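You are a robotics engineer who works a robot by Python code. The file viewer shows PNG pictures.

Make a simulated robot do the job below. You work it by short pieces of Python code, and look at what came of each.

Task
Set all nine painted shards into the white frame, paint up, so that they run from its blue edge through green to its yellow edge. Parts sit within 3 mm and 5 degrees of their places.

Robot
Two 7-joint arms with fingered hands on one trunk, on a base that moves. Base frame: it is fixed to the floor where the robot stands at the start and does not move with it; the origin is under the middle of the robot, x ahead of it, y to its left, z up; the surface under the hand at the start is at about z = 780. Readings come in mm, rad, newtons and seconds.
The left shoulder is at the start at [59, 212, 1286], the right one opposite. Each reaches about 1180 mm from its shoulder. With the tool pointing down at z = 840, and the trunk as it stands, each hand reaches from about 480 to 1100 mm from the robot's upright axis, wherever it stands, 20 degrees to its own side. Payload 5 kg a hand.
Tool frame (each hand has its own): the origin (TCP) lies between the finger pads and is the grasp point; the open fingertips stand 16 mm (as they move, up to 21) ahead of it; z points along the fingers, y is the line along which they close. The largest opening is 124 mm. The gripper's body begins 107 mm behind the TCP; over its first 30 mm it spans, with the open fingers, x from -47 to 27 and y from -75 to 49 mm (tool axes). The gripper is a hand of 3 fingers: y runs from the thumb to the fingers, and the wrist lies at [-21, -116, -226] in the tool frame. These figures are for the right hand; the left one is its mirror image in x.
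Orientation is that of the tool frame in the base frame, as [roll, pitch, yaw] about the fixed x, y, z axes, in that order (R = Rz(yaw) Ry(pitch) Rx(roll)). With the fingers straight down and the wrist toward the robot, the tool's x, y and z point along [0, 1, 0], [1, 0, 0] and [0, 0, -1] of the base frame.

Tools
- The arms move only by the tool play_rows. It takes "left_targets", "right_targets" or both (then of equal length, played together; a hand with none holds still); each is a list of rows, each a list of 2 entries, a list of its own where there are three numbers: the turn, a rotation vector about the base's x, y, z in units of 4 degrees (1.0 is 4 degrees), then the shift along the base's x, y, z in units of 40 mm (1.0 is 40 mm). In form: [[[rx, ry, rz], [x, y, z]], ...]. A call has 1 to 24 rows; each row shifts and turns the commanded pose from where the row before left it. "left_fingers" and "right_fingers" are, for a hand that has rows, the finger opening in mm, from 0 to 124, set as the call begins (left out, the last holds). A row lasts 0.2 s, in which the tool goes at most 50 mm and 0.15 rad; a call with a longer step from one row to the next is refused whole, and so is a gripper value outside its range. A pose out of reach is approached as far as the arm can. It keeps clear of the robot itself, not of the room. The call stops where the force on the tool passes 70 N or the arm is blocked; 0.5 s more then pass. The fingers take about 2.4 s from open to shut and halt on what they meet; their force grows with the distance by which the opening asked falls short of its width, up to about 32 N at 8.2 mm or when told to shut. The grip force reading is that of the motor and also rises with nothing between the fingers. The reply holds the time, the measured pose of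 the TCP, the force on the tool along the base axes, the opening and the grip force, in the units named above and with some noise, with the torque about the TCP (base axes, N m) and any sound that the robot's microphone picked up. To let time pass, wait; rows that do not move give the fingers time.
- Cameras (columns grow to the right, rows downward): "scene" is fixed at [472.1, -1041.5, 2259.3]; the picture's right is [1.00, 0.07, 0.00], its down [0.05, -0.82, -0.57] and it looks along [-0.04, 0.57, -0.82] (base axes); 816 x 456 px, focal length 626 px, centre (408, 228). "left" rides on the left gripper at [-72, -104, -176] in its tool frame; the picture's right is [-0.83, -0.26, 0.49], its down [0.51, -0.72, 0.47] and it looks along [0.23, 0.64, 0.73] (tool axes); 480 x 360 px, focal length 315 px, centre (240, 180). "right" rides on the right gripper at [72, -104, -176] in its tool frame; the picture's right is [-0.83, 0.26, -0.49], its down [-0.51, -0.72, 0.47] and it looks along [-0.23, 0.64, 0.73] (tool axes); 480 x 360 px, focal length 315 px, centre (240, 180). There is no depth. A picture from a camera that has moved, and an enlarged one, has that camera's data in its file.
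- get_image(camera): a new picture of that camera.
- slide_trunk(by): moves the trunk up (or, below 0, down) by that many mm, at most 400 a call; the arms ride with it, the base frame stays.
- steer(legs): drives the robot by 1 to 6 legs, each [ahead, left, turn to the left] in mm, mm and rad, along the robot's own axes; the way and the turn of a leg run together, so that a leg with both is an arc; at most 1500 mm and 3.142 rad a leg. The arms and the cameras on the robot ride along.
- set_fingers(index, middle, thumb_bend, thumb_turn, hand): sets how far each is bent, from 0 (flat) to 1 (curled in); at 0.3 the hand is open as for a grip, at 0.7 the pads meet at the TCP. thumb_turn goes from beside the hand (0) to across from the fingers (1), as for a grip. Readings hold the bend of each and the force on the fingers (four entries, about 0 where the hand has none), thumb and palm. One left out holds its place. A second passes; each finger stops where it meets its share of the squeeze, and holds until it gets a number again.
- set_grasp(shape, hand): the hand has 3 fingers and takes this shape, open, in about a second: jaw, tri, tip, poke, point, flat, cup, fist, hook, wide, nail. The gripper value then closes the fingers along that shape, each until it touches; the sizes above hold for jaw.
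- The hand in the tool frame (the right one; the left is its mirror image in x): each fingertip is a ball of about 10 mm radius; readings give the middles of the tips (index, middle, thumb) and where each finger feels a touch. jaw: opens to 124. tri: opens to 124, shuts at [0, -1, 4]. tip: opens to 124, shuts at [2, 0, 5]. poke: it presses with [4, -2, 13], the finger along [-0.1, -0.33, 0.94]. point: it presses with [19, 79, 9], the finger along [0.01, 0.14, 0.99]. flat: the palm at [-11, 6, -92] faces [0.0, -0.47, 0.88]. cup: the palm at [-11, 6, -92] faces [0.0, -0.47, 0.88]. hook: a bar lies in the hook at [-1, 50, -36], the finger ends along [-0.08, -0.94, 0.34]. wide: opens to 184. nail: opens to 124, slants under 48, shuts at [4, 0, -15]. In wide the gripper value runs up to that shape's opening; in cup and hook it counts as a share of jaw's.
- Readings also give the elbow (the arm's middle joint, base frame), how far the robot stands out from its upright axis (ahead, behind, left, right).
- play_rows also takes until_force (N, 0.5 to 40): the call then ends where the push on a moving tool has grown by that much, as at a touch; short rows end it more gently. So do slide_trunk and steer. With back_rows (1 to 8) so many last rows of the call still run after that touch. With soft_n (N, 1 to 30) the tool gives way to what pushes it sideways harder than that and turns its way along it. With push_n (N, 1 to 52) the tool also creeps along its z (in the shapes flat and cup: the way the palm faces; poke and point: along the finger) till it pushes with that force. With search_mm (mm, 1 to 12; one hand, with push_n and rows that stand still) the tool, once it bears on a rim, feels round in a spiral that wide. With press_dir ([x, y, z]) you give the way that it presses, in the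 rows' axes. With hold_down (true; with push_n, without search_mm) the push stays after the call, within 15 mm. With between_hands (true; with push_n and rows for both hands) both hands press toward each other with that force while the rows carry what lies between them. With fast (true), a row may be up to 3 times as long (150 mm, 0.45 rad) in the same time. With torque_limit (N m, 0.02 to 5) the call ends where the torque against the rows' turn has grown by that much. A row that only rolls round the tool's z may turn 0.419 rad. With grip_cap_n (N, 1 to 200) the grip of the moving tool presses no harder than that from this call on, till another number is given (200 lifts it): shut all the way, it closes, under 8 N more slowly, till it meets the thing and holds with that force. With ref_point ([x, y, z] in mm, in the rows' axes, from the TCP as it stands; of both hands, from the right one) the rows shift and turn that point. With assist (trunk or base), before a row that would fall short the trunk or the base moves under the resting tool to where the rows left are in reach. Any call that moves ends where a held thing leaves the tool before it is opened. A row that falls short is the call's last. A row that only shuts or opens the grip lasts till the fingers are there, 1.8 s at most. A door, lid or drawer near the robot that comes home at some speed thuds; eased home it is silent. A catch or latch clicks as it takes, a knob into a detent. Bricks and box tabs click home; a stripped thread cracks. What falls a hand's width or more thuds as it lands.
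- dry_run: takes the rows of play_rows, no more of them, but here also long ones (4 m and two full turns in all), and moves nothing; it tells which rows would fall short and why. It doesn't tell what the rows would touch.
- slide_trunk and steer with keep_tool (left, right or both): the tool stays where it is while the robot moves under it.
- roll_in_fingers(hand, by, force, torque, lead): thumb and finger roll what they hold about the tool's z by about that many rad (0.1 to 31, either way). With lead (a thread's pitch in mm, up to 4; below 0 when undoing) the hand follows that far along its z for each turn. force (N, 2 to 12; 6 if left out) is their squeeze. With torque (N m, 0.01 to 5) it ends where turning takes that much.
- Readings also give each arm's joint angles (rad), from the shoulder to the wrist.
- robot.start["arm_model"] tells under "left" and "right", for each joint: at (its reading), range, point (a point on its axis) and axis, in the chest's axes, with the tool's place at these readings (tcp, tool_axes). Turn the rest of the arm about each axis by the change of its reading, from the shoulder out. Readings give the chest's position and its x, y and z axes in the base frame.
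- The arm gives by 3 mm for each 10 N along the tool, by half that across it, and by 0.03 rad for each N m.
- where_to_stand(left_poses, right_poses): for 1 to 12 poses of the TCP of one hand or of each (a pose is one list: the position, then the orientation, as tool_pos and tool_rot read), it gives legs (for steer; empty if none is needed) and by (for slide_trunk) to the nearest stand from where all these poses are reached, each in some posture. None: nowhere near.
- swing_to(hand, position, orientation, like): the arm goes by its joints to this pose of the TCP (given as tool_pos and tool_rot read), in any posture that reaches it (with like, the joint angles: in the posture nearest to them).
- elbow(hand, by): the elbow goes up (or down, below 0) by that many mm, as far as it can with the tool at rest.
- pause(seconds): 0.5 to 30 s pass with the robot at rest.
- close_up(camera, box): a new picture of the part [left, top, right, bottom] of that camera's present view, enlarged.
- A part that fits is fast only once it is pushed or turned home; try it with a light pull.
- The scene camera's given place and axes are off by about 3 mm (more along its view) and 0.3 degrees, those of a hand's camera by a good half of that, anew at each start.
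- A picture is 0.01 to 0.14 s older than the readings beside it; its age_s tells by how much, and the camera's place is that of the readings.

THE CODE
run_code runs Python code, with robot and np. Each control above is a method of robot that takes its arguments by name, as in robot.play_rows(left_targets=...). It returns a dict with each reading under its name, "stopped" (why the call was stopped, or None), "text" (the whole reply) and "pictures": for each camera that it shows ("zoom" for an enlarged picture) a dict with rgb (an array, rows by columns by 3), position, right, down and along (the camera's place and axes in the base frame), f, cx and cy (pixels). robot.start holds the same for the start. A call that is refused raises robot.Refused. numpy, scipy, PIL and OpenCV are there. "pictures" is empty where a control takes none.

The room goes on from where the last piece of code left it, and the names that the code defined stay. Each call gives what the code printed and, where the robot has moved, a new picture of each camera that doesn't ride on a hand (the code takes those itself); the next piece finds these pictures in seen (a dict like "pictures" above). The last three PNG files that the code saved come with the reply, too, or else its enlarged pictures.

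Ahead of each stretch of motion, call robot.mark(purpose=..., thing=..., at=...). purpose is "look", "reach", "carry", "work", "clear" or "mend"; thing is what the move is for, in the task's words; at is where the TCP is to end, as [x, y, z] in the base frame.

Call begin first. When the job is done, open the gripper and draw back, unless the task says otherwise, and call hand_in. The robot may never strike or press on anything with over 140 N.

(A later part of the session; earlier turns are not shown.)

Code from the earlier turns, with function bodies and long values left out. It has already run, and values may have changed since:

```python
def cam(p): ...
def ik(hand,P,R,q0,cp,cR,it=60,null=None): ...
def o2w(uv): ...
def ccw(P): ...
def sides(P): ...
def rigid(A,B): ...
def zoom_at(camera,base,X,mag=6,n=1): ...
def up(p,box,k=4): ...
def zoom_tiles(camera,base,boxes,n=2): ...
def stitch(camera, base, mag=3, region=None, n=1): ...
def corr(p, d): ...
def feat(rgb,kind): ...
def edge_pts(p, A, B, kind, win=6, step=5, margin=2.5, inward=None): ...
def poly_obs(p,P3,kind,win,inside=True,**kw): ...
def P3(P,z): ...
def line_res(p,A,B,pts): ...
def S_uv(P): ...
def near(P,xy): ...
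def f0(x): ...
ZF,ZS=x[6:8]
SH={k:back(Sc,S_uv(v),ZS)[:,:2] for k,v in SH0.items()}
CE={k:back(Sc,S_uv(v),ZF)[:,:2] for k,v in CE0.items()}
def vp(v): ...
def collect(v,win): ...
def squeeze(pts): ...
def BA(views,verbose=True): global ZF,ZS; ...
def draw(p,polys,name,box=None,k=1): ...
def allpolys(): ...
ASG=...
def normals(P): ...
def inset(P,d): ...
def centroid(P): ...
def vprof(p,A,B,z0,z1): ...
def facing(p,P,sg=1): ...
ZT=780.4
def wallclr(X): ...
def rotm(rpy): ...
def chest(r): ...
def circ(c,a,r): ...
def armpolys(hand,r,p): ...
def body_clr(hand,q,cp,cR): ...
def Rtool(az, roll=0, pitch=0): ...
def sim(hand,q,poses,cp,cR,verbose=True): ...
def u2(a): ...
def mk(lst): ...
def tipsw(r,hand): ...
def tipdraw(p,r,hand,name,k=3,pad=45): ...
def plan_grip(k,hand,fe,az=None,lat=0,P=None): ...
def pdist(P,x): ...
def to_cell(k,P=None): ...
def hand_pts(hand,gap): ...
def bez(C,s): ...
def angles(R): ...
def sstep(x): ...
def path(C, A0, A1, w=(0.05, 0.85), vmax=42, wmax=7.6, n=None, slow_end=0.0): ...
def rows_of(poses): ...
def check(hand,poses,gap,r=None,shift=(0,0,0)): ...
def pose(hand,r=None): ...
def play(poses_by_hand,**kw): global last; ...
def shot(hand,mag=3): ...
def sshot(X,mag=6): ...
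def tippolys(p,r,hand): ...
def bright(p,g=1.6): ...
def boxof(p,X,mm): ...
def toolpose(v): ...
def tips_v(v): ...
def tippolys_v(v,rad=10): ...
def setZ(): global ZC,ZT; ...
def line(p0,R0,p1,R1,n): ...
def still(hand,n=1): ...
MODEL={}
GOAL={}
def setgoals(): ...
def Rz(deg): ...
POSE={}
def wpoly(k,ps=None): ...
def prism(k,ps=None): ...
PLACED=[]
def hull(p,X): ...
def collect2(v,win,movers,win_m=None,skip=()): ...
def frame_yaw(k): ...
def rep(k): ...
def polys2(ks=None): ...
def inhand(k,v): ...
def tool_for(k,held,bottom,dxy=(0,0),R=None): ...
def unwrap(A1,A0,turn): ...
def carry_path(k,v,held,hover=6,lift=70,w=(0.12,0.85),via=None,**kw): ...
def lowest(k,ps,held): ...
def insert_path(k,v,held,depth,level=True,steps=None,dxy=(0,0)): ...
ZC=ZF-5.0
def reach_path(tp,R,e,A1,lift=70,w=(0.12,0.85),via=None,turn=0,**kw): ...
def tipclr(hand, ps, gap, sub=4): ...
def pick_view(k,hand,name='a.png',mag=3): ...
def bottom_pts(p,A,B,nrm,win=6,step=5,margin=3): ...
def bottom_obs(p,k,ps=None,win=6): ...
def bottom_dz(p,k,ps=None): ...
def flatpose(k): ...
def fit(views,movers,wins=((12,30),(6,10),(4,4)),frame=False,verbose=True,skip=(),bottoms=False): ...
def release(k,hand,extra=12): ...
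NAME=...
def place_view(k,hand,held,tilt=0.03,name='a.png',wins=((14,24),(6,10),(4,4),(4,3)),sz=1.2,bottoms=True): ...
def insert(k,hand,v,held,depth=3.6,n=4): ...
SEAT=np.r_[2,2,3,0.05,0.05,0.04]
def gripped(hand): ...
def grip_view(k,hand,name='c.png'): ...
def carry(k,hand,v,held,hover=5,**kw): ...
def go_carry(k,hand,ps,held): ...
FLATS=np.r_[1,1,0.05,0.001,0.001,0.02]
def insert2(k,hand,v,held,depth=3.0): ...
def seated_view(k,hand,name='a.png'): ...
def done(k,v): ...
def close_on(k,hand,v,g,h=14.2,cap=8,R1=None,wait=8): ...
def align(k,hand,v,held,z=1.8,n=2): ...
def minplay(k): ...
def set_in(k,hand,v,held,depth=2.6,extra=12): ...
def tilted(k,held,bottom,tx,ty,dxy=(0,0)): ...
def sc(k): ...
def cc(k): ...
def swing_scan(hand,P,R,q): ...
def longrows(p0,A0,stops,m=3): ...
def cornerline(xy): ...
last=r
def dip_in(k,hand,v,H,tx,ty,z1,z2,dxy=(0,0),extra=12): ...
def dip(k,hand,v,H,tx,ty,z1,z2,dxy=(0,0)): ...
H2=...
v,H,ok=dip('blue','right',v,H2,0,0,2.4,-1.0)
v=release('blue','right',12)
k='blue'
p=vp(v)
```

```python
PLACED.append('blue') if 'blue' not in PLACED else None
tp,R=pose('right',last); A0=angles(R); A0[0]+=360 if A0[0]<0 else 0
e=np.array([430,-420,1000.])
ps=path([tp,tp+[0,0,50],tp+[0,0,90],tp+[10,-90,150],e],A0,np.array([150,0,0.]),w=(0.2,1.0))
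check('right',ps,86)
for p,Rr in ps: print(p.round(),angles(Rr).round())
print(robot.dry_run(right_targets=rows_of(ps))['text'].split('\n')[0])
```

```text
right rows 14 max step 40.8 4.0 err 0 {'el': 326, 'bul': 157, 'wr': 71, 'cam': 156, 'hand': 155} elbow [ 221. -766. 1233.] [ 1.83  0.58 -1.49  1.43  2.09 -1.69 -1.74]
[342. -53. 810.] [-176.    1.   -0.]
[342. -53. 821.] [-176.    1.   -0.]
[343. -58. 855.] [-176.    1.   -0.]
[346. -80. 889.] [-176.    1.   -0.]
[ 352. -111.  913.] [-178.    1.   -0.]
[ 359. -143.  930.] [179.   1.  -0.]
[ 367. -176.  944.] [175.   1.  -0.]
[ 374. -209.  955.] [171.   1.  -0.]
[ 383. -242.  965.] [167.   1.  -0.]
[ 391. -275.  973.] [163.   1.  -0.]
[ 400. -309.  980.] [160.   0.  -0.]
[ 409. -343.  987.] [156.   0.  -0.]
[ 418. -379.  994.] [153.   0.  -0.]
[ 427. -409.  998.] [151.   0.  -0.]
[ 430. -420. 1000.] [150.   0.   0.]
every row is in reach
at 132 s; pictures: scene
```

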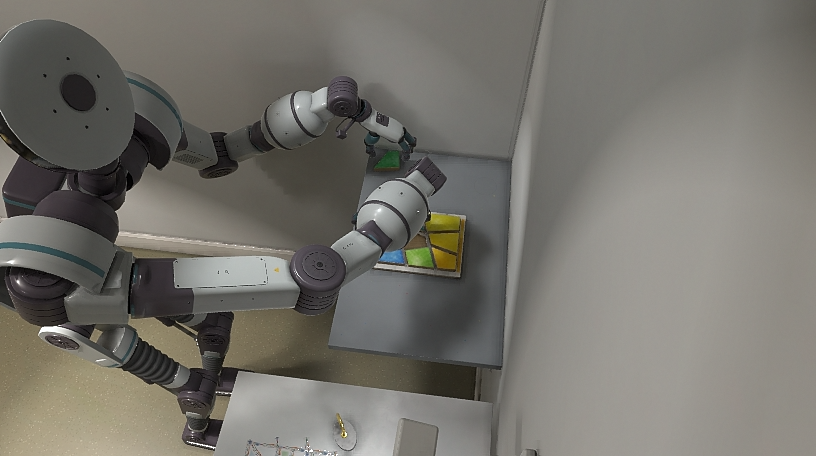

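```python
vL=pick_view('green','left')
gG=plan_grip('green','left',0,0,1); print(gG)
print('green poly',wpoly('green').round(1))
print('cell',CE['c11'].round(1))
Rg=Rtool(0,-6,-0.6)
tpL,RL=toolpose(vL); print(tpL,pose('left',last)[0])
for z in (830,799.5):
    check('left',line(tpL,RL,np.r_[gG['xy'],z],Rg,4),74)
```

```text
left 14 edges; d [ 0.3 -1.6  1.6] [-0.7 -0.2  0.4] movers [('gr0', 27, 0.1), ('gr2', 14, 0.2), ('gr3', 53, 0.3)] bad []
  scene 4 edges; d [0. 0. 0.] [0. 0. 0.] movers [('gr0', 18, 0.1), ('gr1', 12, 0.0), ('gr2', 25, 0.2), ('gr3', 29, 0.2)] bad []
  green pos [340.4  225.86 796.06] off [-91.3  290.38] yaw 81.68 tilt [-0.01  0.  ] bottoms-rim [-12.7 -12.7 -12.7 -12.7] play [297.14, 11.56, -260.64, -33.39] sd [0.09 0.1  0.05] [0.06 0.06 0.11]
  tool [342.2 194.1 860.7] [ 0.3 -6.2 -0.7] tips above table [75.7 78.1 76.2]
{'k': 'green', 'hand': 'left', 'az': 0, 'xy': array([341.33311743, 226.8751901 ]), 'gap': np.float64(58.523358315481374), 'ys': array([ 39.26167916,  37.25252098, -39.26167916]), 'margins': [(17, 49), (40, 25), (46, 35)]}
green poly [[371.6 201.3 796.1]
 [366.  265.8 796.1]
 [332.7 261.7 796.1]
 [295.4 192.1 796. ]]
cell [[407.3 -96.1]
 [473.4 -80.6]
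 [463.9 -45.8]
 [386.  -17.7]]
[342.22489054 194.13017988 860.73872701] [343.1 195.8 860.7]
left rows 4 max step 18.6 0.2 err 0 {'el': 94, 'bul': 19, 'wr': 12, 'cam': 136, 'hand': 18} elbow [-175.  142.  880.] [ 0.36  0.52  0.41  1.93  0.58 -1.38 -0.19]
left rows 4 max step 28.7 0.2 err 0 {'el': 97, 'bul': 23, 'wr': 11, 'cam': 136, 'hand': 18} elbow [-183.  133.  874.] [ 0.34  0.5   0.39  1.9   0.56 -1.33 -0.21]
at 132 s; pictures: a.png
```

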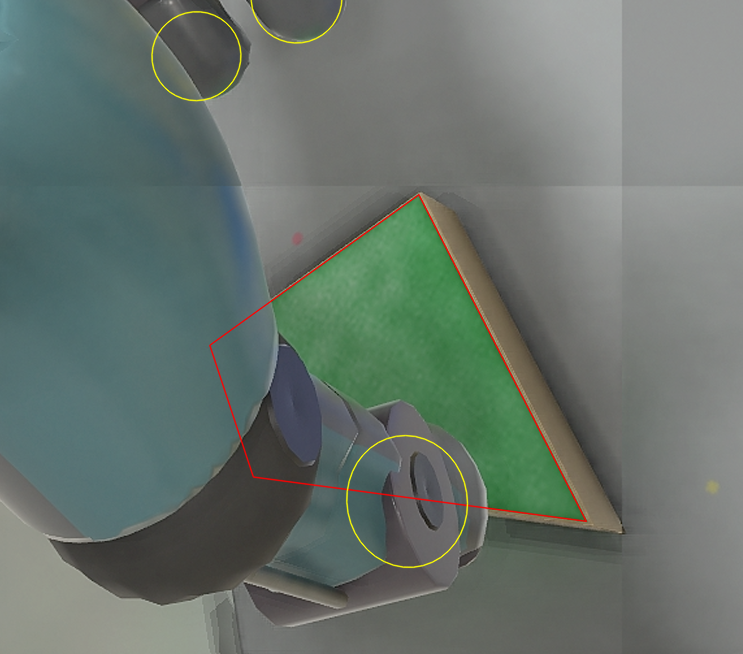

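```python
tp,R=pose('right',last); A0=angles(R); A0[0]+=360 if A0[0]<0 else 0
e=np.array([420,-450,1000.])
ps=path([tp,tp+[0,0,50],tp+[0,0,100],tp+[10,-90,160],e],A0,np.array([122,0,0.]),w=(0.2,1.0))
check('right',ps,86)
d=robot.dry_run(right_targets=rows_of(ps))['text'].split('\n')[0]; print(d)
assert 'every row' in d
robot.mark(purpose='clear',thing=NAME['blue'],at=e.tolist())
r=play({'right':ps})
print(r['left_tool_pos'],r['left_elbow'],r['chest position'],r['chest axes'])
vs=sshot([430,-65,795])
fit([vs],{k:SEAT for k in PLACED},wins=((6,6),(4,4)))
p=vp(vs); draw(bright(p,1.3),polys2(PLACED),'b.png',boxof(p,np.array([430,-65,795.]),170),1.2)
```

```text
right rows 17 max step 40.0 5.5 err 0 {'el': 326, 'bul': 179, 'wr': 108, 'cam': 202, 'hand': 169} elbow [ 172. -836. 1229.] [ 1.8   0.76 -1.45  1.59  2.08 -1.42 -1.36]
every row is in reach
right pos [ 418.3 -451.9  998.7] err [-1.7 -1.9 -1.3] ang [ 1.222e+02 -1.000e-01 -4.000e-01] rot err [0.34 0.28 0.18] F [0.1, 0.4, -0.2] gap 83.8 grip 0.1
   tips [[8.8, 52.7, 5.1], [-15.5, 51.6, 4.4], [-0.4, -54.1, 4.2]] bend [0.43, 0.43, 0.43, 0.99] ff [0.0, 0.0, 0.0, 0.0, 0.0, 0.0] elbow [172.8, -839.9, 1231.1] q [1.81, 0.763, -1.477, 1.592, 2.096, -1.407, -1.37]
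stopped: None ['time: 135.5', "right joints allow a turn about the tool's z of: [3.84, -1.92]"]
[340.6, 194.7, 860.2] [-163.6, 137.4, 878.1] [-212.4, -321.7, 1294.0] [[0.9227, -0.0029, -0.3856], [0.003, 1.0, -0.0002], [0.3856, -0.001, 0.9227]]
  scene 40 edges; d [0. 0. 0.] [0. 0. 0.] movers [('na0', 28, 0.0), ('na1', 21, 0.1), ('na2', 18, 0.1), ('na3', 13, 0.2), ('ye0', 31, 0.0), ('ye1', 21, 0.1), ('ye2', 34, 0.1), ('ye3', 11, 0.2), ('le0', 36, 0.0), ('le1', 13, 0.1), ('le2', 43, 0.0), ('le3', 21, 0.1), ('sk0', 45, 0.0), ('sk1', 22, 0.0), ('sk2', 30, 0.0), ('sk3', 16, 0.0), ('li0', 26, 0.1), ('li1', 23, 0.1), ('li2', 26, 0.1), ('li3', 16, 0.1), ('bl0', 35, 0.0), ('bl1', 10, 0.0), ('bl2', 30, 0.0), ('bl3', 22, 0.0), ('te0', 31, 0.0), ('te1', 21, 0.0), ('te2', 27, 0.0), ('te3', 12, 0.0), ('am0', 19, 0.1), ('am1', 14, 0.1), ('am2', 29, 0.0), ('am3', 23, 0.1)] bad []
  lime pos [ 452.57 -124.32  804.09] off [ 0.58 -0.4 ] yaw -0.19 tilt [-0.09 -0.25] bottoms-rim [-4.8 -4.7 -4.5 -4.6] play [0.54, 0.5, 1.46, 1.45] sd [0.09 1.21 1.92] [0.36 0.66 0.32]
  amber pos [ 520.6  -126.15  803.55] off [-0.69  0.77] yaw 0.52 tilt [ 0.16 -0.39] bottoms-rim [-5.3 -5.5 -5.2 -4.8] play [1.61, 1.54, 0.34, 0.16] sd [0.11 1.26 2.01] [0.4  0.8  0.33]
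  yellow pos [521.47 -64.18 803.1 ] off [-0.01  1.04] yaw -0.11 tilt [0.02 0.41] bottoms-rim [-5.5 -5.4 -5.9 -5.8] play [1.93, 1.07, -0.07, 1.3] sd [0.11 1.22 1.84] [0.37 0.66 0.34]
  lemon pos [507.46  -1.61 803.41] off [-1.14  1.19] yaw 0.04 tilt [ 0.14 -0.07] bottoms-rim [-5.3 -5.5 -5.4 -5.2] play [2.32, 2.25, -0.1, 0.23] sd [0.1  1.16 1.64] [0.32 0.56 0.34]
  sky pos [ 357.18 -117.81  804.14] off [0.12 0.73] yaw -0.10 tilt [-0.13 -0.28] bottoms-rim [-4.8 -4.6 -4.4 -4.6] play [1.68, 0.71, 0.27, 1.08] sd [0.16 1.08 1.69] [0.34 0.58 0.3 ]
  navy pos [344.97   5.7  803.52] off [0.62 0.16] yaw -0.24 tilt [-0.05  0.13] bottoms-rim [-5.2 -5.1 -5.3 -5.3] play [1.2, 0.33, 0.72, 1.59] sd [0.2  1.38 1.92] [0.37 0.68 0.28]
  teal pos [418.56   2.99 803.96] off [ 0.64 -0.79] yaw 0.09 tilt [0.18 0.27] bottoms-rim [-4.6 -4.7 -5.  -4.8] play [0.48, 0.56, 1.76, 1.4] sd [0.12 1.37 1.91] [0.41 0.67 0.32]
  blue pos [343.49 -56.56 803.91] off [-0.59 -0.68] yaw -0.12 tilt [-0.06 -0.06] bottoms-rim [-4.9 -4.8 -4.8 -4.8] play [0.35, 1.79, 1.79, 0.44] sd [0.19 1.27 1.85] [0.37 0.6  0.29]
at 135 s; pictures: scene, b.png
```

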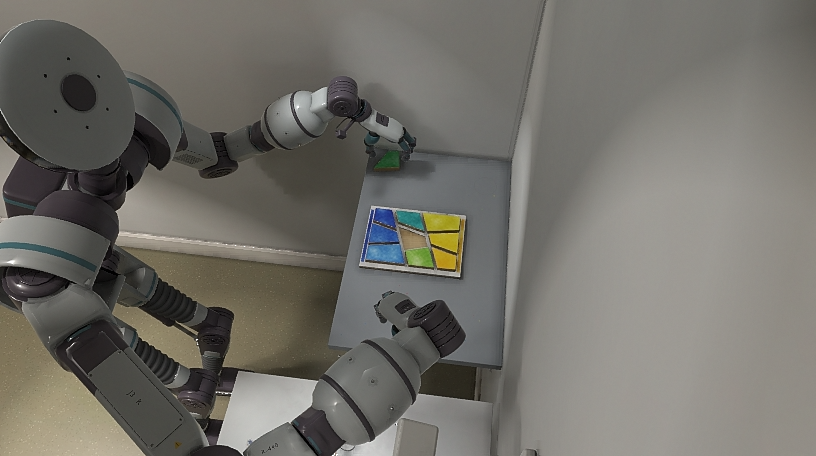

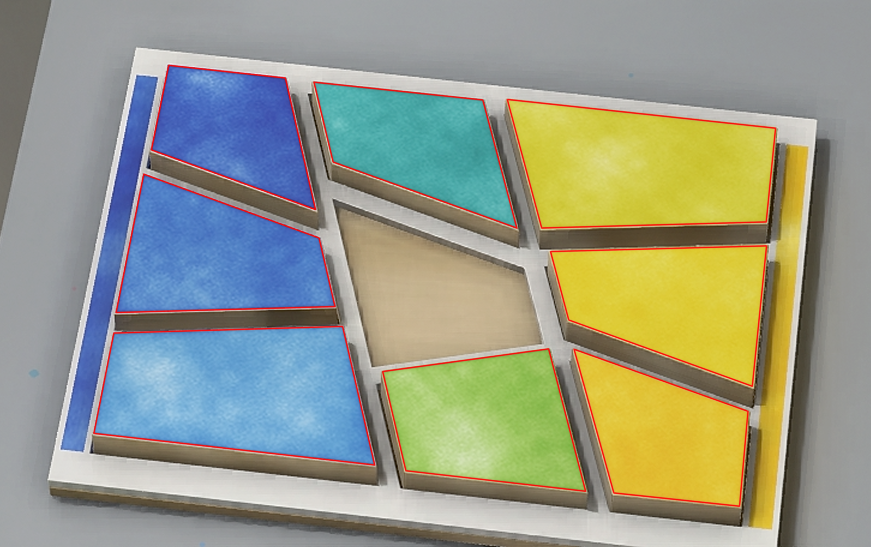

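```python
for k in PLACED:
    t,R=POSE[k]; POSE[k]=(np.r_[t[:2],ZC+16.15],Rz(np.degrees(np.arctan2(R[1,0],R[0,0]))))
fit([vs],{k:FLATS for k in PLACED},wins=((4,4),(4,3)),verbose=False)
for k in PLACED: print(k,rep(k))
vL=pick_view('green','left')
tp,R=toolpose(vL)
Rg=Rtool(0,-6,-0.6); e=np.r_[gG['xy']+[0,-0.5],ZT+4.5+19]
ps=path([tp,tp+[0,24,-8],e+[0,0,32],e],angles(R),angles(Rg),vmax=22,slow_end=1)
check('left',ps,74); 
for p,Rr in ps: print(p.round(1))
print(tipclr('left',ps,74))
print(robot.dry_run(left_targets=rows_of(ps))['text'].split('\n')[0])
```

```text
lime pos [ 452.56 -124.11  803.75] off [ 0.54 -0.26] yaw -0.19 tilt [-0.   -0.01] bottoms-rim [-5. -5. -5. -5.] play [0.69, 0.51, 1.32, 1.45]
amber pos [ 520.61 -126.3   803.75] off [-0.64  0.51] yaw 0.37 tilt [ 0.   -0.01] bottoms-rim [-5. -5. -5. -5.] play [1.4, 1.55, 0.63, 0.26]
yellow pos [521.47 -64.61 803.75] off [-0.01  0.72] yaw -0.09 tilt [0.   0.01] bottoms-rim [-5. -5. -5. -5.] play [1.65, 1.06, 0.27, 1.22]
lemon pos [507.46  -1.85 803.75] off [-1.11  0.93] yaw -0.04 tilt [ 0. -0.] bottoms-rim [-5. -5. -5. -5.] play [2.06, 2.2, 0.15, 0.21]
sky pos [ 357.16 -117.56  803.75] off [0.06 0.89] yaw -0.06 tilt [-0.   -0.01] bottoms-rim [-5. -5. -5. -5.] play [1.89, 0.74, 0.12, 1.03]
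navy pos [345.     5.53 803.75] off [0.64 0.03] yaw -0.20 tilt [-0.  0.] bottoms-rim [-5. -5. -5. -5.] play [1.11, 0.36, 0.88, 1.63]
teal pos [418.56   3.15 803.75] off [ 0.69 -0.57] yaw 0.10 tilt [0.   0.01] bottoms-rim [-5. -5. -5. -5.] play [0.71, 0.45, 1.53, 1.5]
blue pos [343.48 -56.45 803.75] off [-0.61 -0.59] yaw -0.10 tilt [-0. -0.] bottoms-rim [-5. -5. -5. -5.] play [0.45, 1.79, 1.73, 0.42]
  left 14 edges; d [ 0.5 -1.5  1.6] [-0.8 -0.8  0.3] movers [('gr0', 27, 0.0), ('gr2', 13, 0.1), ('gr3', 53, 0.3)] bad []
  scene 4 edges; d [0. 0. 0.] [0. 0. 0.] movers [('gr0', 18, 0.2), ('gr1', 12, 0.0), ('gr2', 25, 0.2), ('gr3', 29, 0.2)] bad []
  green pos [340.35 225.85 796.05] off [-91.35 290.38] yaw 81.67 tilt [-0.02  0.  ] bottoms-rim [-12.7 -12.7 -12.7 -12.7] play [297.14, 11.61, -260.61, -33.45] sd [0.09 0.1  0.05] [0.06 0.06 0.11]
  tool [341.7 194.3 860.3] [ 0.4 -6.2 -0.7] tips above table [75.3 77.7 75.8]
left rows 7 max step 16.7 0.2 err 0 {'el': 93, 'bul': 21, 'wr': 12, 'cam': 137, 'hand': 19} elbow [-182.  134.  873.] [ 0.34  0.51  0.4   1.9   0.56 -1.34 -0.21]
[341.7 194.3 860.3]
[341.7 198.7 858.7]
[341.6 210.7 851.5]
[341.5 220.7 838.2]
[341.4 225.  823.3]
[341.3 226.1 812.3]
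[341.3 226.4 805.6]
[341.3 226.4 803.4]
{'green': 6.9}
every row is in reach
at 135 s; pictures: scene, a.png
```

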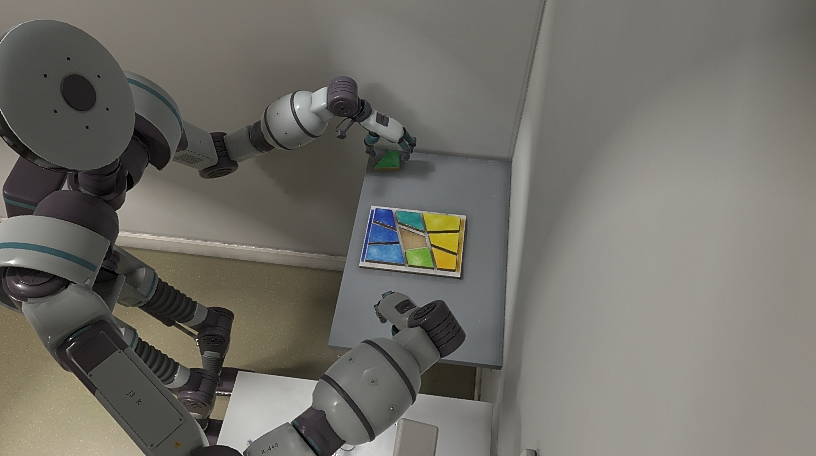

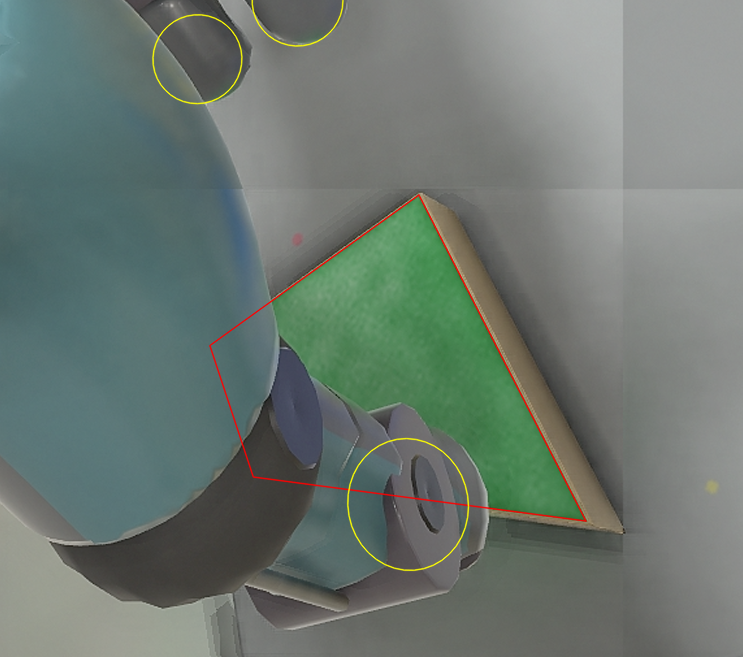

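```python
robot.mark(purpose='reach',thing=NAME['green'],at=e.tolist())
r=play({'left':ps})
v=pick_view('green','left')
print(body_clr('left',np.array(r['left_joint angles']),*chest(r)))
print(plan_grip('green','left',0,0,1,P=wpoly('green')[:,:2]))
```

```text
left pos [339.8 228.1 803.9] err [-1.5  1.7  0.5] ang [-0.2 -6.  -0.6] rot err [-0.04 -0.01 -0.22] F [0.1, 0.6, 0.2] gap 74.2 grip 0.0
   tips [[-8.4, 46.6, 4.8], [16.1, 47.1, 5.1], [0.4, -48.8, 4.1]] bend [0.46, 0.46, 0.46, 1.0] ff [0.0, 0.0, 0.0, 0.0, 0.1, 0.0] elbow [-183.9, 136.6, 876.6] q [0.335, 0.513, 0.398, 1.906, 0.574, -1.333, -0.209]
stopped: None ['time: 137.2', "left joints allow a turn about the tool's z of: [3.316, -4.363]"]
  left 5 edges; d [ 0.4 -0.4  1.1] [-0.4  0.3 -0.5] movers [('gr0', 33, 0.1), ('gr2', 46, 0.1), ('gr3', 61, 0.2)] bad []
  scene 4 edges; d [0. 0. 0.] [0. 0. 0.] movers [('gr0', 18, 0.1), ('gr1', 12, 0.2), ('gr2', 25, 0.1), ('gr3', 29, 0.3)] bad []
  green pos [340.41 225.84 796.05] off [-91.28 290.37] yaw 81.67 tilt [-0.04  0.01] bottoms-rim [-12.7 -12.7 -12.7 -12.7] play [297.11, 11.55, -260.62, -33.39] sd [0.1  0.11 0.05] [0.06 0.06 0.1 ]
  tool [341.  227.6 804.6] [-0.2 -6.1 -0.6] tips above table [19.5 21.8 20.2]
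{'el': 100, 'bul': 21, 'wr': 11, 'cam': 136}
{'k': 'green', 'hand': 'left', 'az': 0, 'xy': array([341.3029996 , 226.79116472]), 'gap': np.float64(58.65729034125995), 'ys': array([ 39.32864517,  37.32735943, -39.32864517]), 'margins': [(17, 49), (41, 25), (46, 34)]}
at 137 s; pictures: scene, a.png
```

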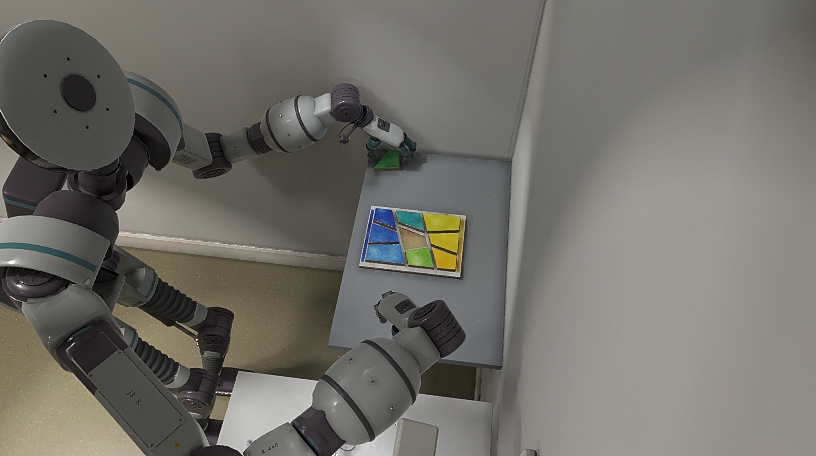

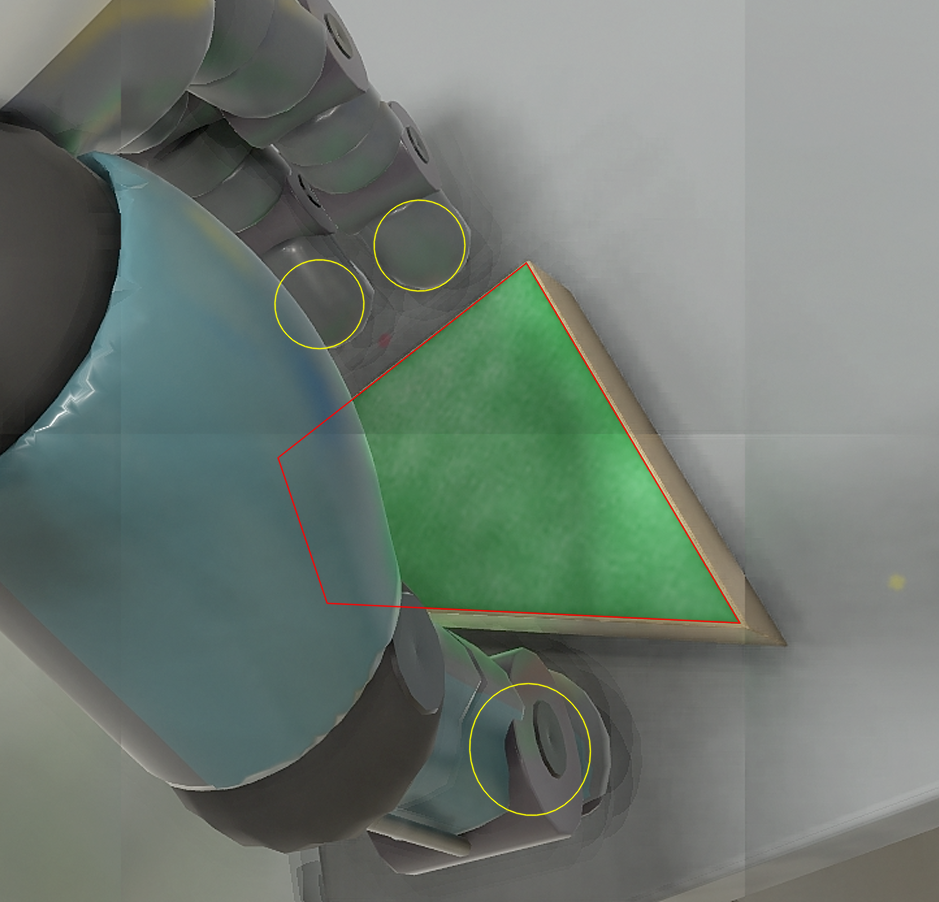

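```python
v,HELD=close_on('green','left',v,gG,h=14.6,cap=8,wait=9)
print(gripped('left'))
```

```text
correction [ 0.3 -0.7 -5.9]
left pos [340.5 227.7 798.4] err [-0.8  0.8 -0.3] ang [-0.2 -6.  -0.6] rot err [-0.15 -0.03  0.03] F [-0.1, 0.7, -0.3] gap 43.6 grip 8.2
   tips [[-7.6, 32.9, 5.3], [15.9, 22.1, 5.0], [-0.5, -37.2, 2.1]] bend [0.55, 0.62, 0.55, 1.0] ff [2.7, 4.4, 0.1, 0.1, 7.3, 0.1] elbow [-185.0, 135.6, 875.5] q [0.332, 0.508, 0.394, 1.899, 0.571, -1.321, -0.211]
stopped: None ['time: 139.7', "left joints allow a turn about the tool's z of: [3.316, -4.189]"]
  left 2 edges; d [-0.6  1.   0.6] [-1.2 -0.6 -0.2] movers [('gr2', 6, 0.0)] bad []
  scene 0 edges; d [0. 0. 0.] [0. 0. 0.] movers [] bad []
  green pos [344.85 222.36 796.06] off [-86.1  286.65] yaw 71.74 tilt [-0.03  0.01] bottoms-rim [-12.7 -12.7 -12.7 -12.7] play [288.84, 3.17, -256.29, -32.86] sd [2.53 3.18 0.8 ] [0.86 0.86 0.37]
  held [-4.2  4.4  1.5] tips above table [12.2 14.9 15.6] touch [[-12.2, 26.0, 4.4], [13.8, 15.1, 4.9], [-2.1, -28.4, 3.7]]
True
at 140 s; pictures: scene, c.png
```

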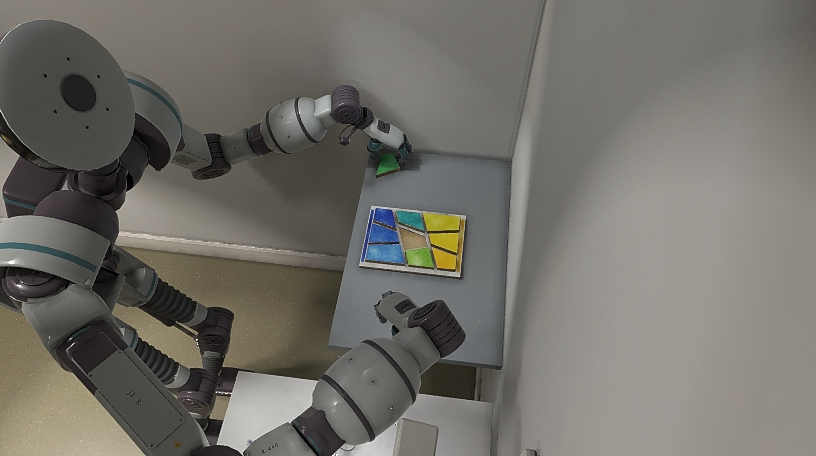

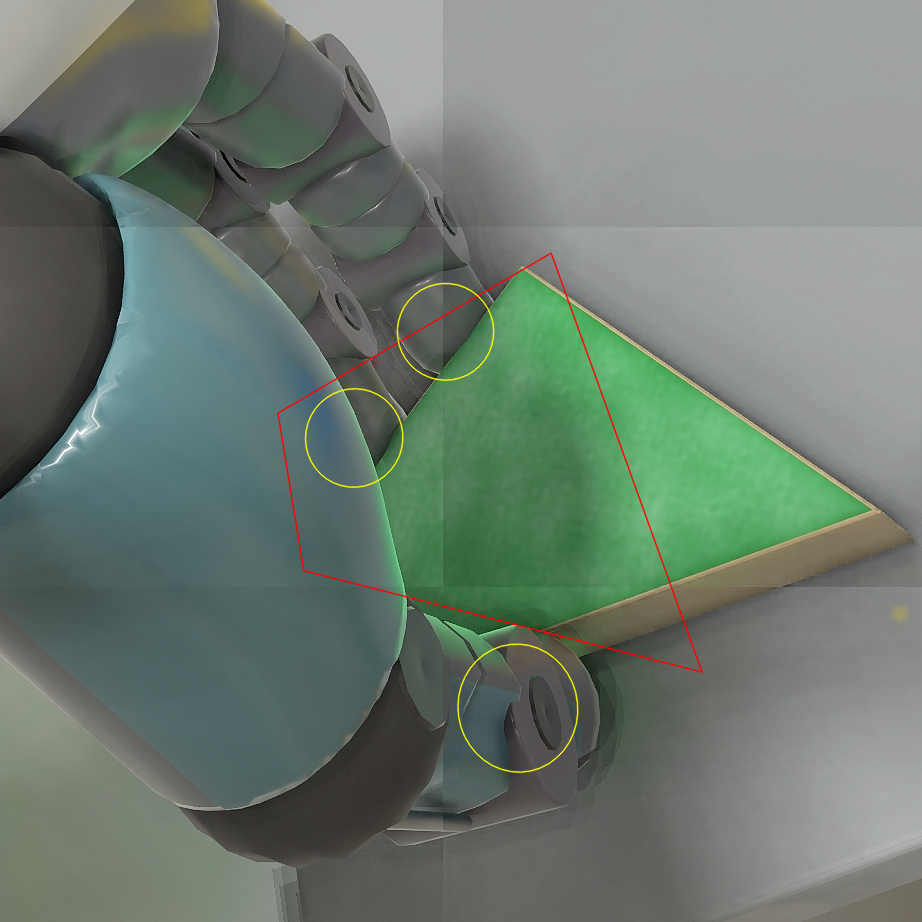

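```python
k='green'
POSE[k]=(np.array([340.4,225.8,ZS]),Rz(0))
print(wpoly(k).round(1), SH[k].round(1), MODEL[k].round(1))
v=shot('left',4); vs=sshot(POSE[k][0]); p=vp(vs)
draw(bright(p,1.4),[],'b.png',boxof(p,POSE[k][0],70),2.5)
print(boxof(p,POSE[k][0],70)); print(boxof(vp(v),np.array([344.85,222.36,796.06]),80))
```

```text
[[320.6 191.4 796.1]
 [383.6 206.2 796.1]
 [374.8 238.6 796.1]
 [300.5 265.5 796.1]] [[371.6 201.5]
 [366.  265.9]
 [332.7 261.7]
 [295.5 192.1]] [[-19.8 -34.4   0. ]
 [ 43.2 -19.6   0. ]
 [ 34.4  12.8   0. ]
 [-39.9  39.7   0. ]]
[np.float64(258.70849270854706), np.float64(112.63002038276872), np.float64(530.028560418981), np.float64(383.9500880932027)]
[np.float64(514.8829151049001), np.float64(501.6987694016798), np.float64(1433.3220490623794), np.float64(1420.137903359159)]
at 140 s; pictures: b.png
```

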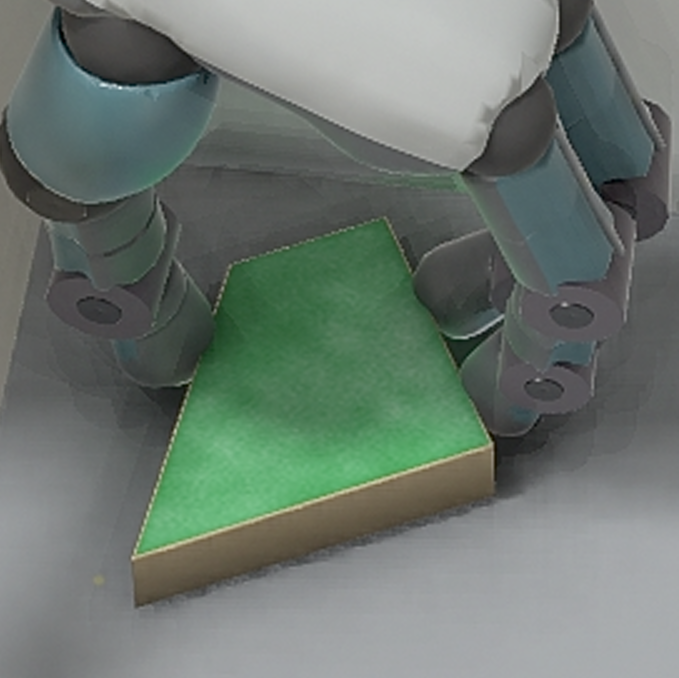

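```python
b=boxof(p,np.array([340.4,225.8,ZS]),70)
uv=np.array([[492,445],[386,218],[231,266],[137,554]])/2.5+b[:2]
def back(p,uv,z):
    d=np.array(p['along'])+np.outer((uv[:,0]-p['cx'])/p['f'],p['right'])+np.outer((uv[:,1]-p['cy'])/p['f'],p['down']); o=np.array(p['position'])
    return o+d*((z-o[2])/d[:,2])[:,None]
W=back(p,uv,ZS); print(W.round(1))
M=MODEL[k][:,:2]; a=W[:,:2]-W[:,:2].mean(0); m=M-M.mean(0)
th=np.degrees(np.arctan2((m[:,0]*a[:,1]-m[:,1]*a[:,0]).sum(),(m*a).sum())); Rk=Rz(th)
POSE[k]=(np.r_[W[:,:2].mean(0)-Rk[:2,:2]@M.mean(0),ZS],Rk); print(th,POSE[k][0])
fit([v,vs],{k:np.r_[4,4,0.8,0.015,0.015,0.12]},wins=((14,20),(6,10),(4,4),(4,3)),bottoms=True); HELD=inhand(k,v)
print('held',HELD[0].round(1),'tips above table',(tips_v(v)[:,2]-ZT).round(1),'touch',last.get('left_touch'))
tp,R=toolpose(v); T=tp+np.array(last['left_touch'])@R.T; print('touch world',T.round(1)); print(wpoly(k).round(1))
pp=vp(v); draw(bright(pp,1.3),polys2([k])+tippolys_v(v,9),'c.png',boxof(pp,POSE[k][0],80))
draw(bright(p,1.4),polys2([k])+[(prism(k)[4:],(0,255,0))],'b.png',b,2.5)
```

```text
[[373.7 199.8 796.1]
 [347.2 259.5 796.1]
 [316.4 244.2 796.1]
 [304.4 166.2 796.1]]
100.90917079855535 [335.86684733 212.97586774 796.0552298 ]
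  left 5 edges; d [-1.3  0.3  0.8] [-0.8 -0.8 -0.4] movers [('gr0', 38, 0.1), ('gr2', 68, 0.1), ('gr3', 80, 0.1), ('grB2', 54, 0.0)] bad []
  scene 4 edges; d [0. 0. 0.] [0. 0. 0.] movers [('gr0', 17, 0.1), ('gr1', 11, 0.1), ('gr2', 20, 0.1), ('gr3', 28, 0.2)] bad []
  green pos [335.65 212.41 796.61] off [-97.4 277.1] yaw 100.69 tilt [-0.42 -0.29] bottoms-rim [-11.9 -11.8 -12.1 -12.6] play [277.97, 22.13, -247.45, -31.58] sd [0.1  0.16 0.21] [0.18 0.18 0.09]
held [-14.4  -5.5   0.3] tips above table [12.8 15.5 16.1] touch [[-12.2, 26.0, 4.4], [13.8, 15.1, 4.9], [-2.1, -28.4, 3.7]]
touch world [[367.2 214.8 793.1]
 [356.5 240.8 795.2]
 [312.9 225.1 794.4]]
[[373.1 199.4 796.8]
 [346.9 258.5 796.9]
 [316.6 243.8 796.6]
 [304.1 165.8 796.1]]
at 140 s; pictures: c.png, b.png
```

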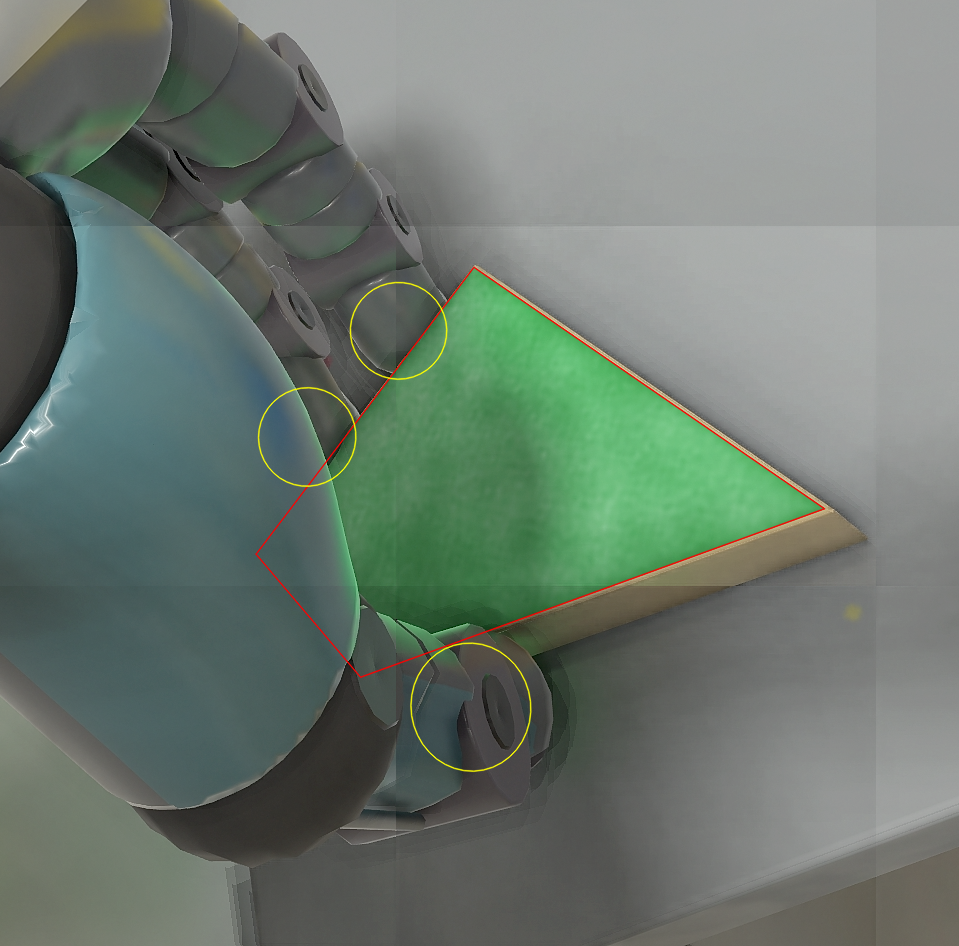

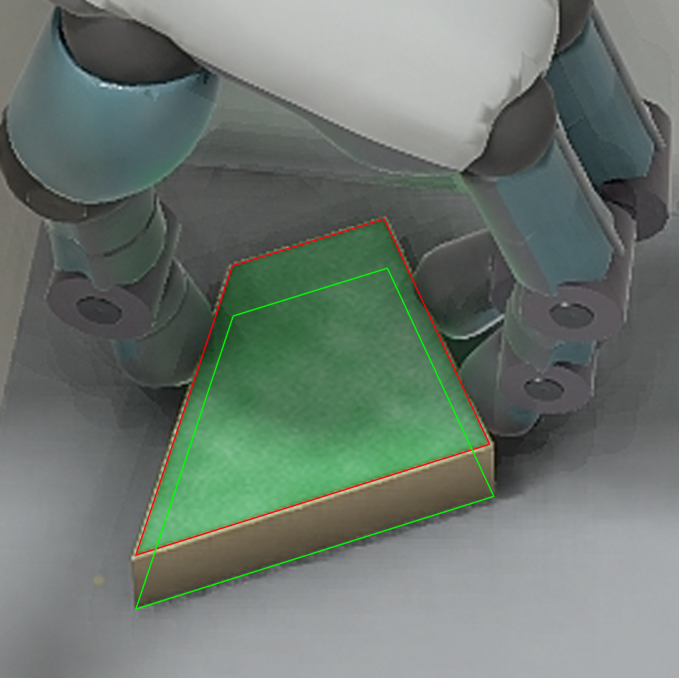

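```python
tp,R=toolpose(v); e,Re=tool_for(k,HELD,ZF+18); print(e,angles(Re))
FT=np.array(last['left_fingertips']); print('tips above rim',((e+FT@Re.T)[:,2]-ZF).round(1),(e+FT@Re.T).round(1))
for w in ((0.12,0.85),(0.25,0.9),(0.3,0.92)):
    ps=carry('green','left',v,HELD,hover=18,lift=65,w=w,vmax=34,wmax=7.2)
for p_,R_ in ps: print(p_.round(),angles(R_).round(1))
```

```text
[441.15529037 -67.98523912 828.54851763] [-1.01005887e+02 -5.79102803e+00 -9.82137951e-02]
tips above rim [30.  32.6 33.7] [[428.  -98.9 822.6]
 [453.  -92.8 825.2]
 [448.  -31.4 826.3]]
left rows 22 max step 26.5 6.5 err 0 {'el': 42, 'bul': 21, 'wr': 12, 'cam': 136, 'hand': 19} elbow [ 41. 127. 942.] [ 0.91  0.54 -0.29  1.54  1.29 -1.72 -1.4 ]
[(335, 216, 779), (335, 216, 788), (340, 201, 810), (346, 181, 821), (351, 165, 827), (355, 151, 831), (359, 137, 834), (363, 125, 837), (367, 113, 839), (371, 102, 841), (375, 90, 842), (379, 79, 843), (383, 68, 844), (388, 56, 845), (392, 44, 845), (398, 32, 845), (403, 18, 845), (409, 3, 844), (416, -14, 842), (425, -37, 837), (430, -55, 826), (432, -59, 814), (432, -60, 810)]
every row is in reach
left rows 22 max step 33.2 6.8 err 0 {'el': 54, 'bul': 21, 'wr': 12, 'cam': 136, 'hand': 19} elbow [ 41. 127. 941.] [ 0.91  0.54 -0.28  1.54  1.29 -1.72 -1.4 ]
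[(335, 216, 779), (335, 216, 789), (340, 200, 811), (350, 172, 825), (358, 147, 832), (363, 130, 835), (367, 116, 838), (371, 103, 840), (374, 92, 841), (378, 81, 843), (382, 70, 844), (385, 60, 844), (389, 49, 845), (393, 39, 845), (397, 28, 845), (402, 17, 845), (407, 5, 844), (412, -7, 843), (418, -21, 841), (425, -38, 836), (430, -54, 826), (432, -59, 814), (432, -60, 810)]
every row is in reach
left rows 23 max step 32.0 6.5 err 0 {'el': 59, 'bul': 21, 'wr': 12, 'cam': 136, 'hand': 19} elbow [ 41. 126. 941.] [ 0.91  0.54 -0.28  1.54  1.29 -1.72 -1.4 ]
[(335, 216, 779), (335, 216, 788), (340, 202, 810), (349, 174, 824), (359, 145, 832), (365, 125, 836), (369, 111, 839), (373, 98, 840), (376, 87, 842), (380, 76, 843), (383, 66, 844), (386, 57, 844), (389, 47, 845), (393, 38, 845), (397, 28, 845), (401, 18, 845), (405, 8, 845), (409, -2, 844), (414, -13, 842), (420, -27, 840), (426, -41, 835), (430, -55, 826), (432, -59, 814), (432, -60, 810)]
every row is in reach
[341. 227. 799.] [-0.3 -6.1 -0.5]
[342. 226. 807.] [-0.3 -6.1 -0.5]
[346. 212. 829.] [-0.3 -6.1 -0.5]
[355. 185. 843.] [-0.3 -6.1 -0.5]
[365. 155. 851.] [-0.3 -6.1 -0.5]
[372. 135. 855.] [-4.7 -6.1 -0.5]
[378. 120. 858.] [-10.7  -6.1  -0.5]
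[382. 106. 859.] [-17.   -6.   -0.4]
[386.  94. 861.] [-23.3  -6.   -0.4]
[390.  82. 862.] [-29.8  -6.   -0.4]
[394.  71. 863.] [-36.3  -6.   -0.4]
[398.  60. 863.] [-42.8  -6.   -0.3]
[401.  49. 864.] [-49.3  -5.9  -0.3]
[405.  39. 864.] [-55.8  -5.9  -0.3]
[409.  28. 864.] [-62.3  -5.9  -0.3]
[412.  17. 864.] [-68.8  -5.9  -0.2]
[416.   5. 863.] [-75.3  -5.9  -0.2]
[420.  -7. 862.] [-81.7  -5.8  -0.2]
[425. -20. 861.] [-88.   -5.8  -0.2]
[430. -34. 858.] [-94.1  -5.8  -0.1]
[435. -49. 854.] [-99.4  -5.8  -0.1]
[439. -63. 844.] [-1.01e+02 -5.80e+00 -1.00e-01]
[441. -68. 833.] [-1.01e+02 -5.80e+00 -1.00e-01]
[441. -68. 829.] [-1.01e+02 -5.80e+00 -1.00e-01]
at 140 s; pictures: scene
```

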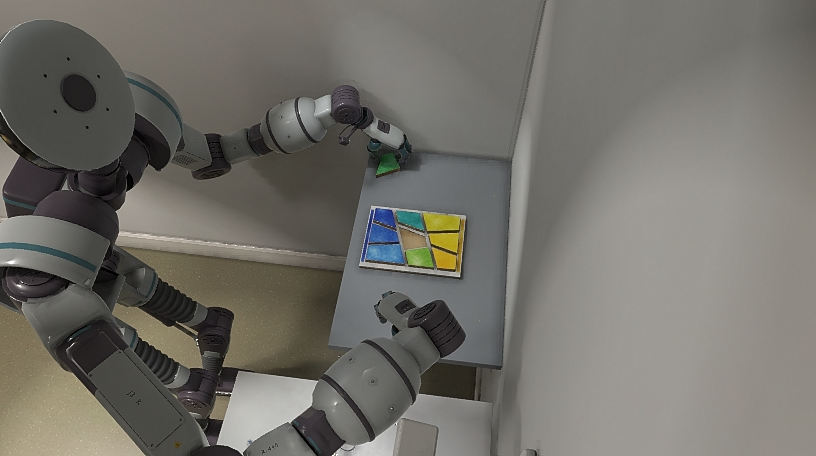

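```python
cp,cR=chest(last); q=np.array(last['left_joint angles']); cl=[]
for p_,R_ in ps:
    q,_,pts=ik('left',p_,R_,q,cp,cR); cl.append(min(body_clr('left',q,cp,cR).values()))
print(cl)
assert min(cl[3:])>35
v,vs,H=go_carry('green','left',ps,HELD)
```

```text
[12, 13, 27, 47, 68, 73, 72, 70, 66, 63, 60, 58, 56, 56, 57, 59, 61, 63, 68, 75, 83, 91, 95, 96]
left pos [441.3 -66.1 826.9] err [ 0.1  1.9 -1.6] ang [-101.    -5.6   -0.5] rot err [-0.34  0.3  -0.03] F [-0.1, 0.2, -0.5] gap 42.0 grip 8.2
   tips [[-7.6, 32.9, 5.3], [15.9, 22.1, 5.0], [0.6, -36.8, 3.4]] bend [0.55, 0.62, 0.56, 1.0] ff [2.6, 4.9, 0.0, 0.0, 7.6, 0.1] elbow [41.1, 123.4, 939.1] q [0.902, 0.536, -0.271, 1.534, 1.292, -1.728, -1.403]
stopped: None ['time: 144.8', "left joints allow a turn about the tool's z of: [2.094, -4.014]"]
[[-12.2, 25.7, 5.0], [12.5, 14.9, 4.6], [-1.2, -27.9, 3.0]]
  left 0 edges; d [0. 0. 0.] [0. 0. 0.] movers [] bad []
  scene 39 edges; d [0. 0. 0.] [0. 0. 0.] movers [('gr0', 5, 0.0), ('gr1', 11, 0.1), ('gr2', 6, 0.1), ('gr3', 14, 0.5)] bad []
  green pos [428.84 -58.86 825.76] off [0.84 0.93] yaw -0.75 tilt [-0.76 -0.07] bottoms-rim [16.7 17.6 17.5 16.5] play [1.33, -0.07, -0.84, 1.75] sd [0.11 0.77 1.1 ] [0.68 0.92 0.3 ]
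  tool [440.2 -66.1 827.6] held shift [1.72 0.59 0.19] [0.49 0.65 0.94] tips-rim [29.2 31.9 31.4]
at 145 s; pictures: scene, a.png, b.png
```

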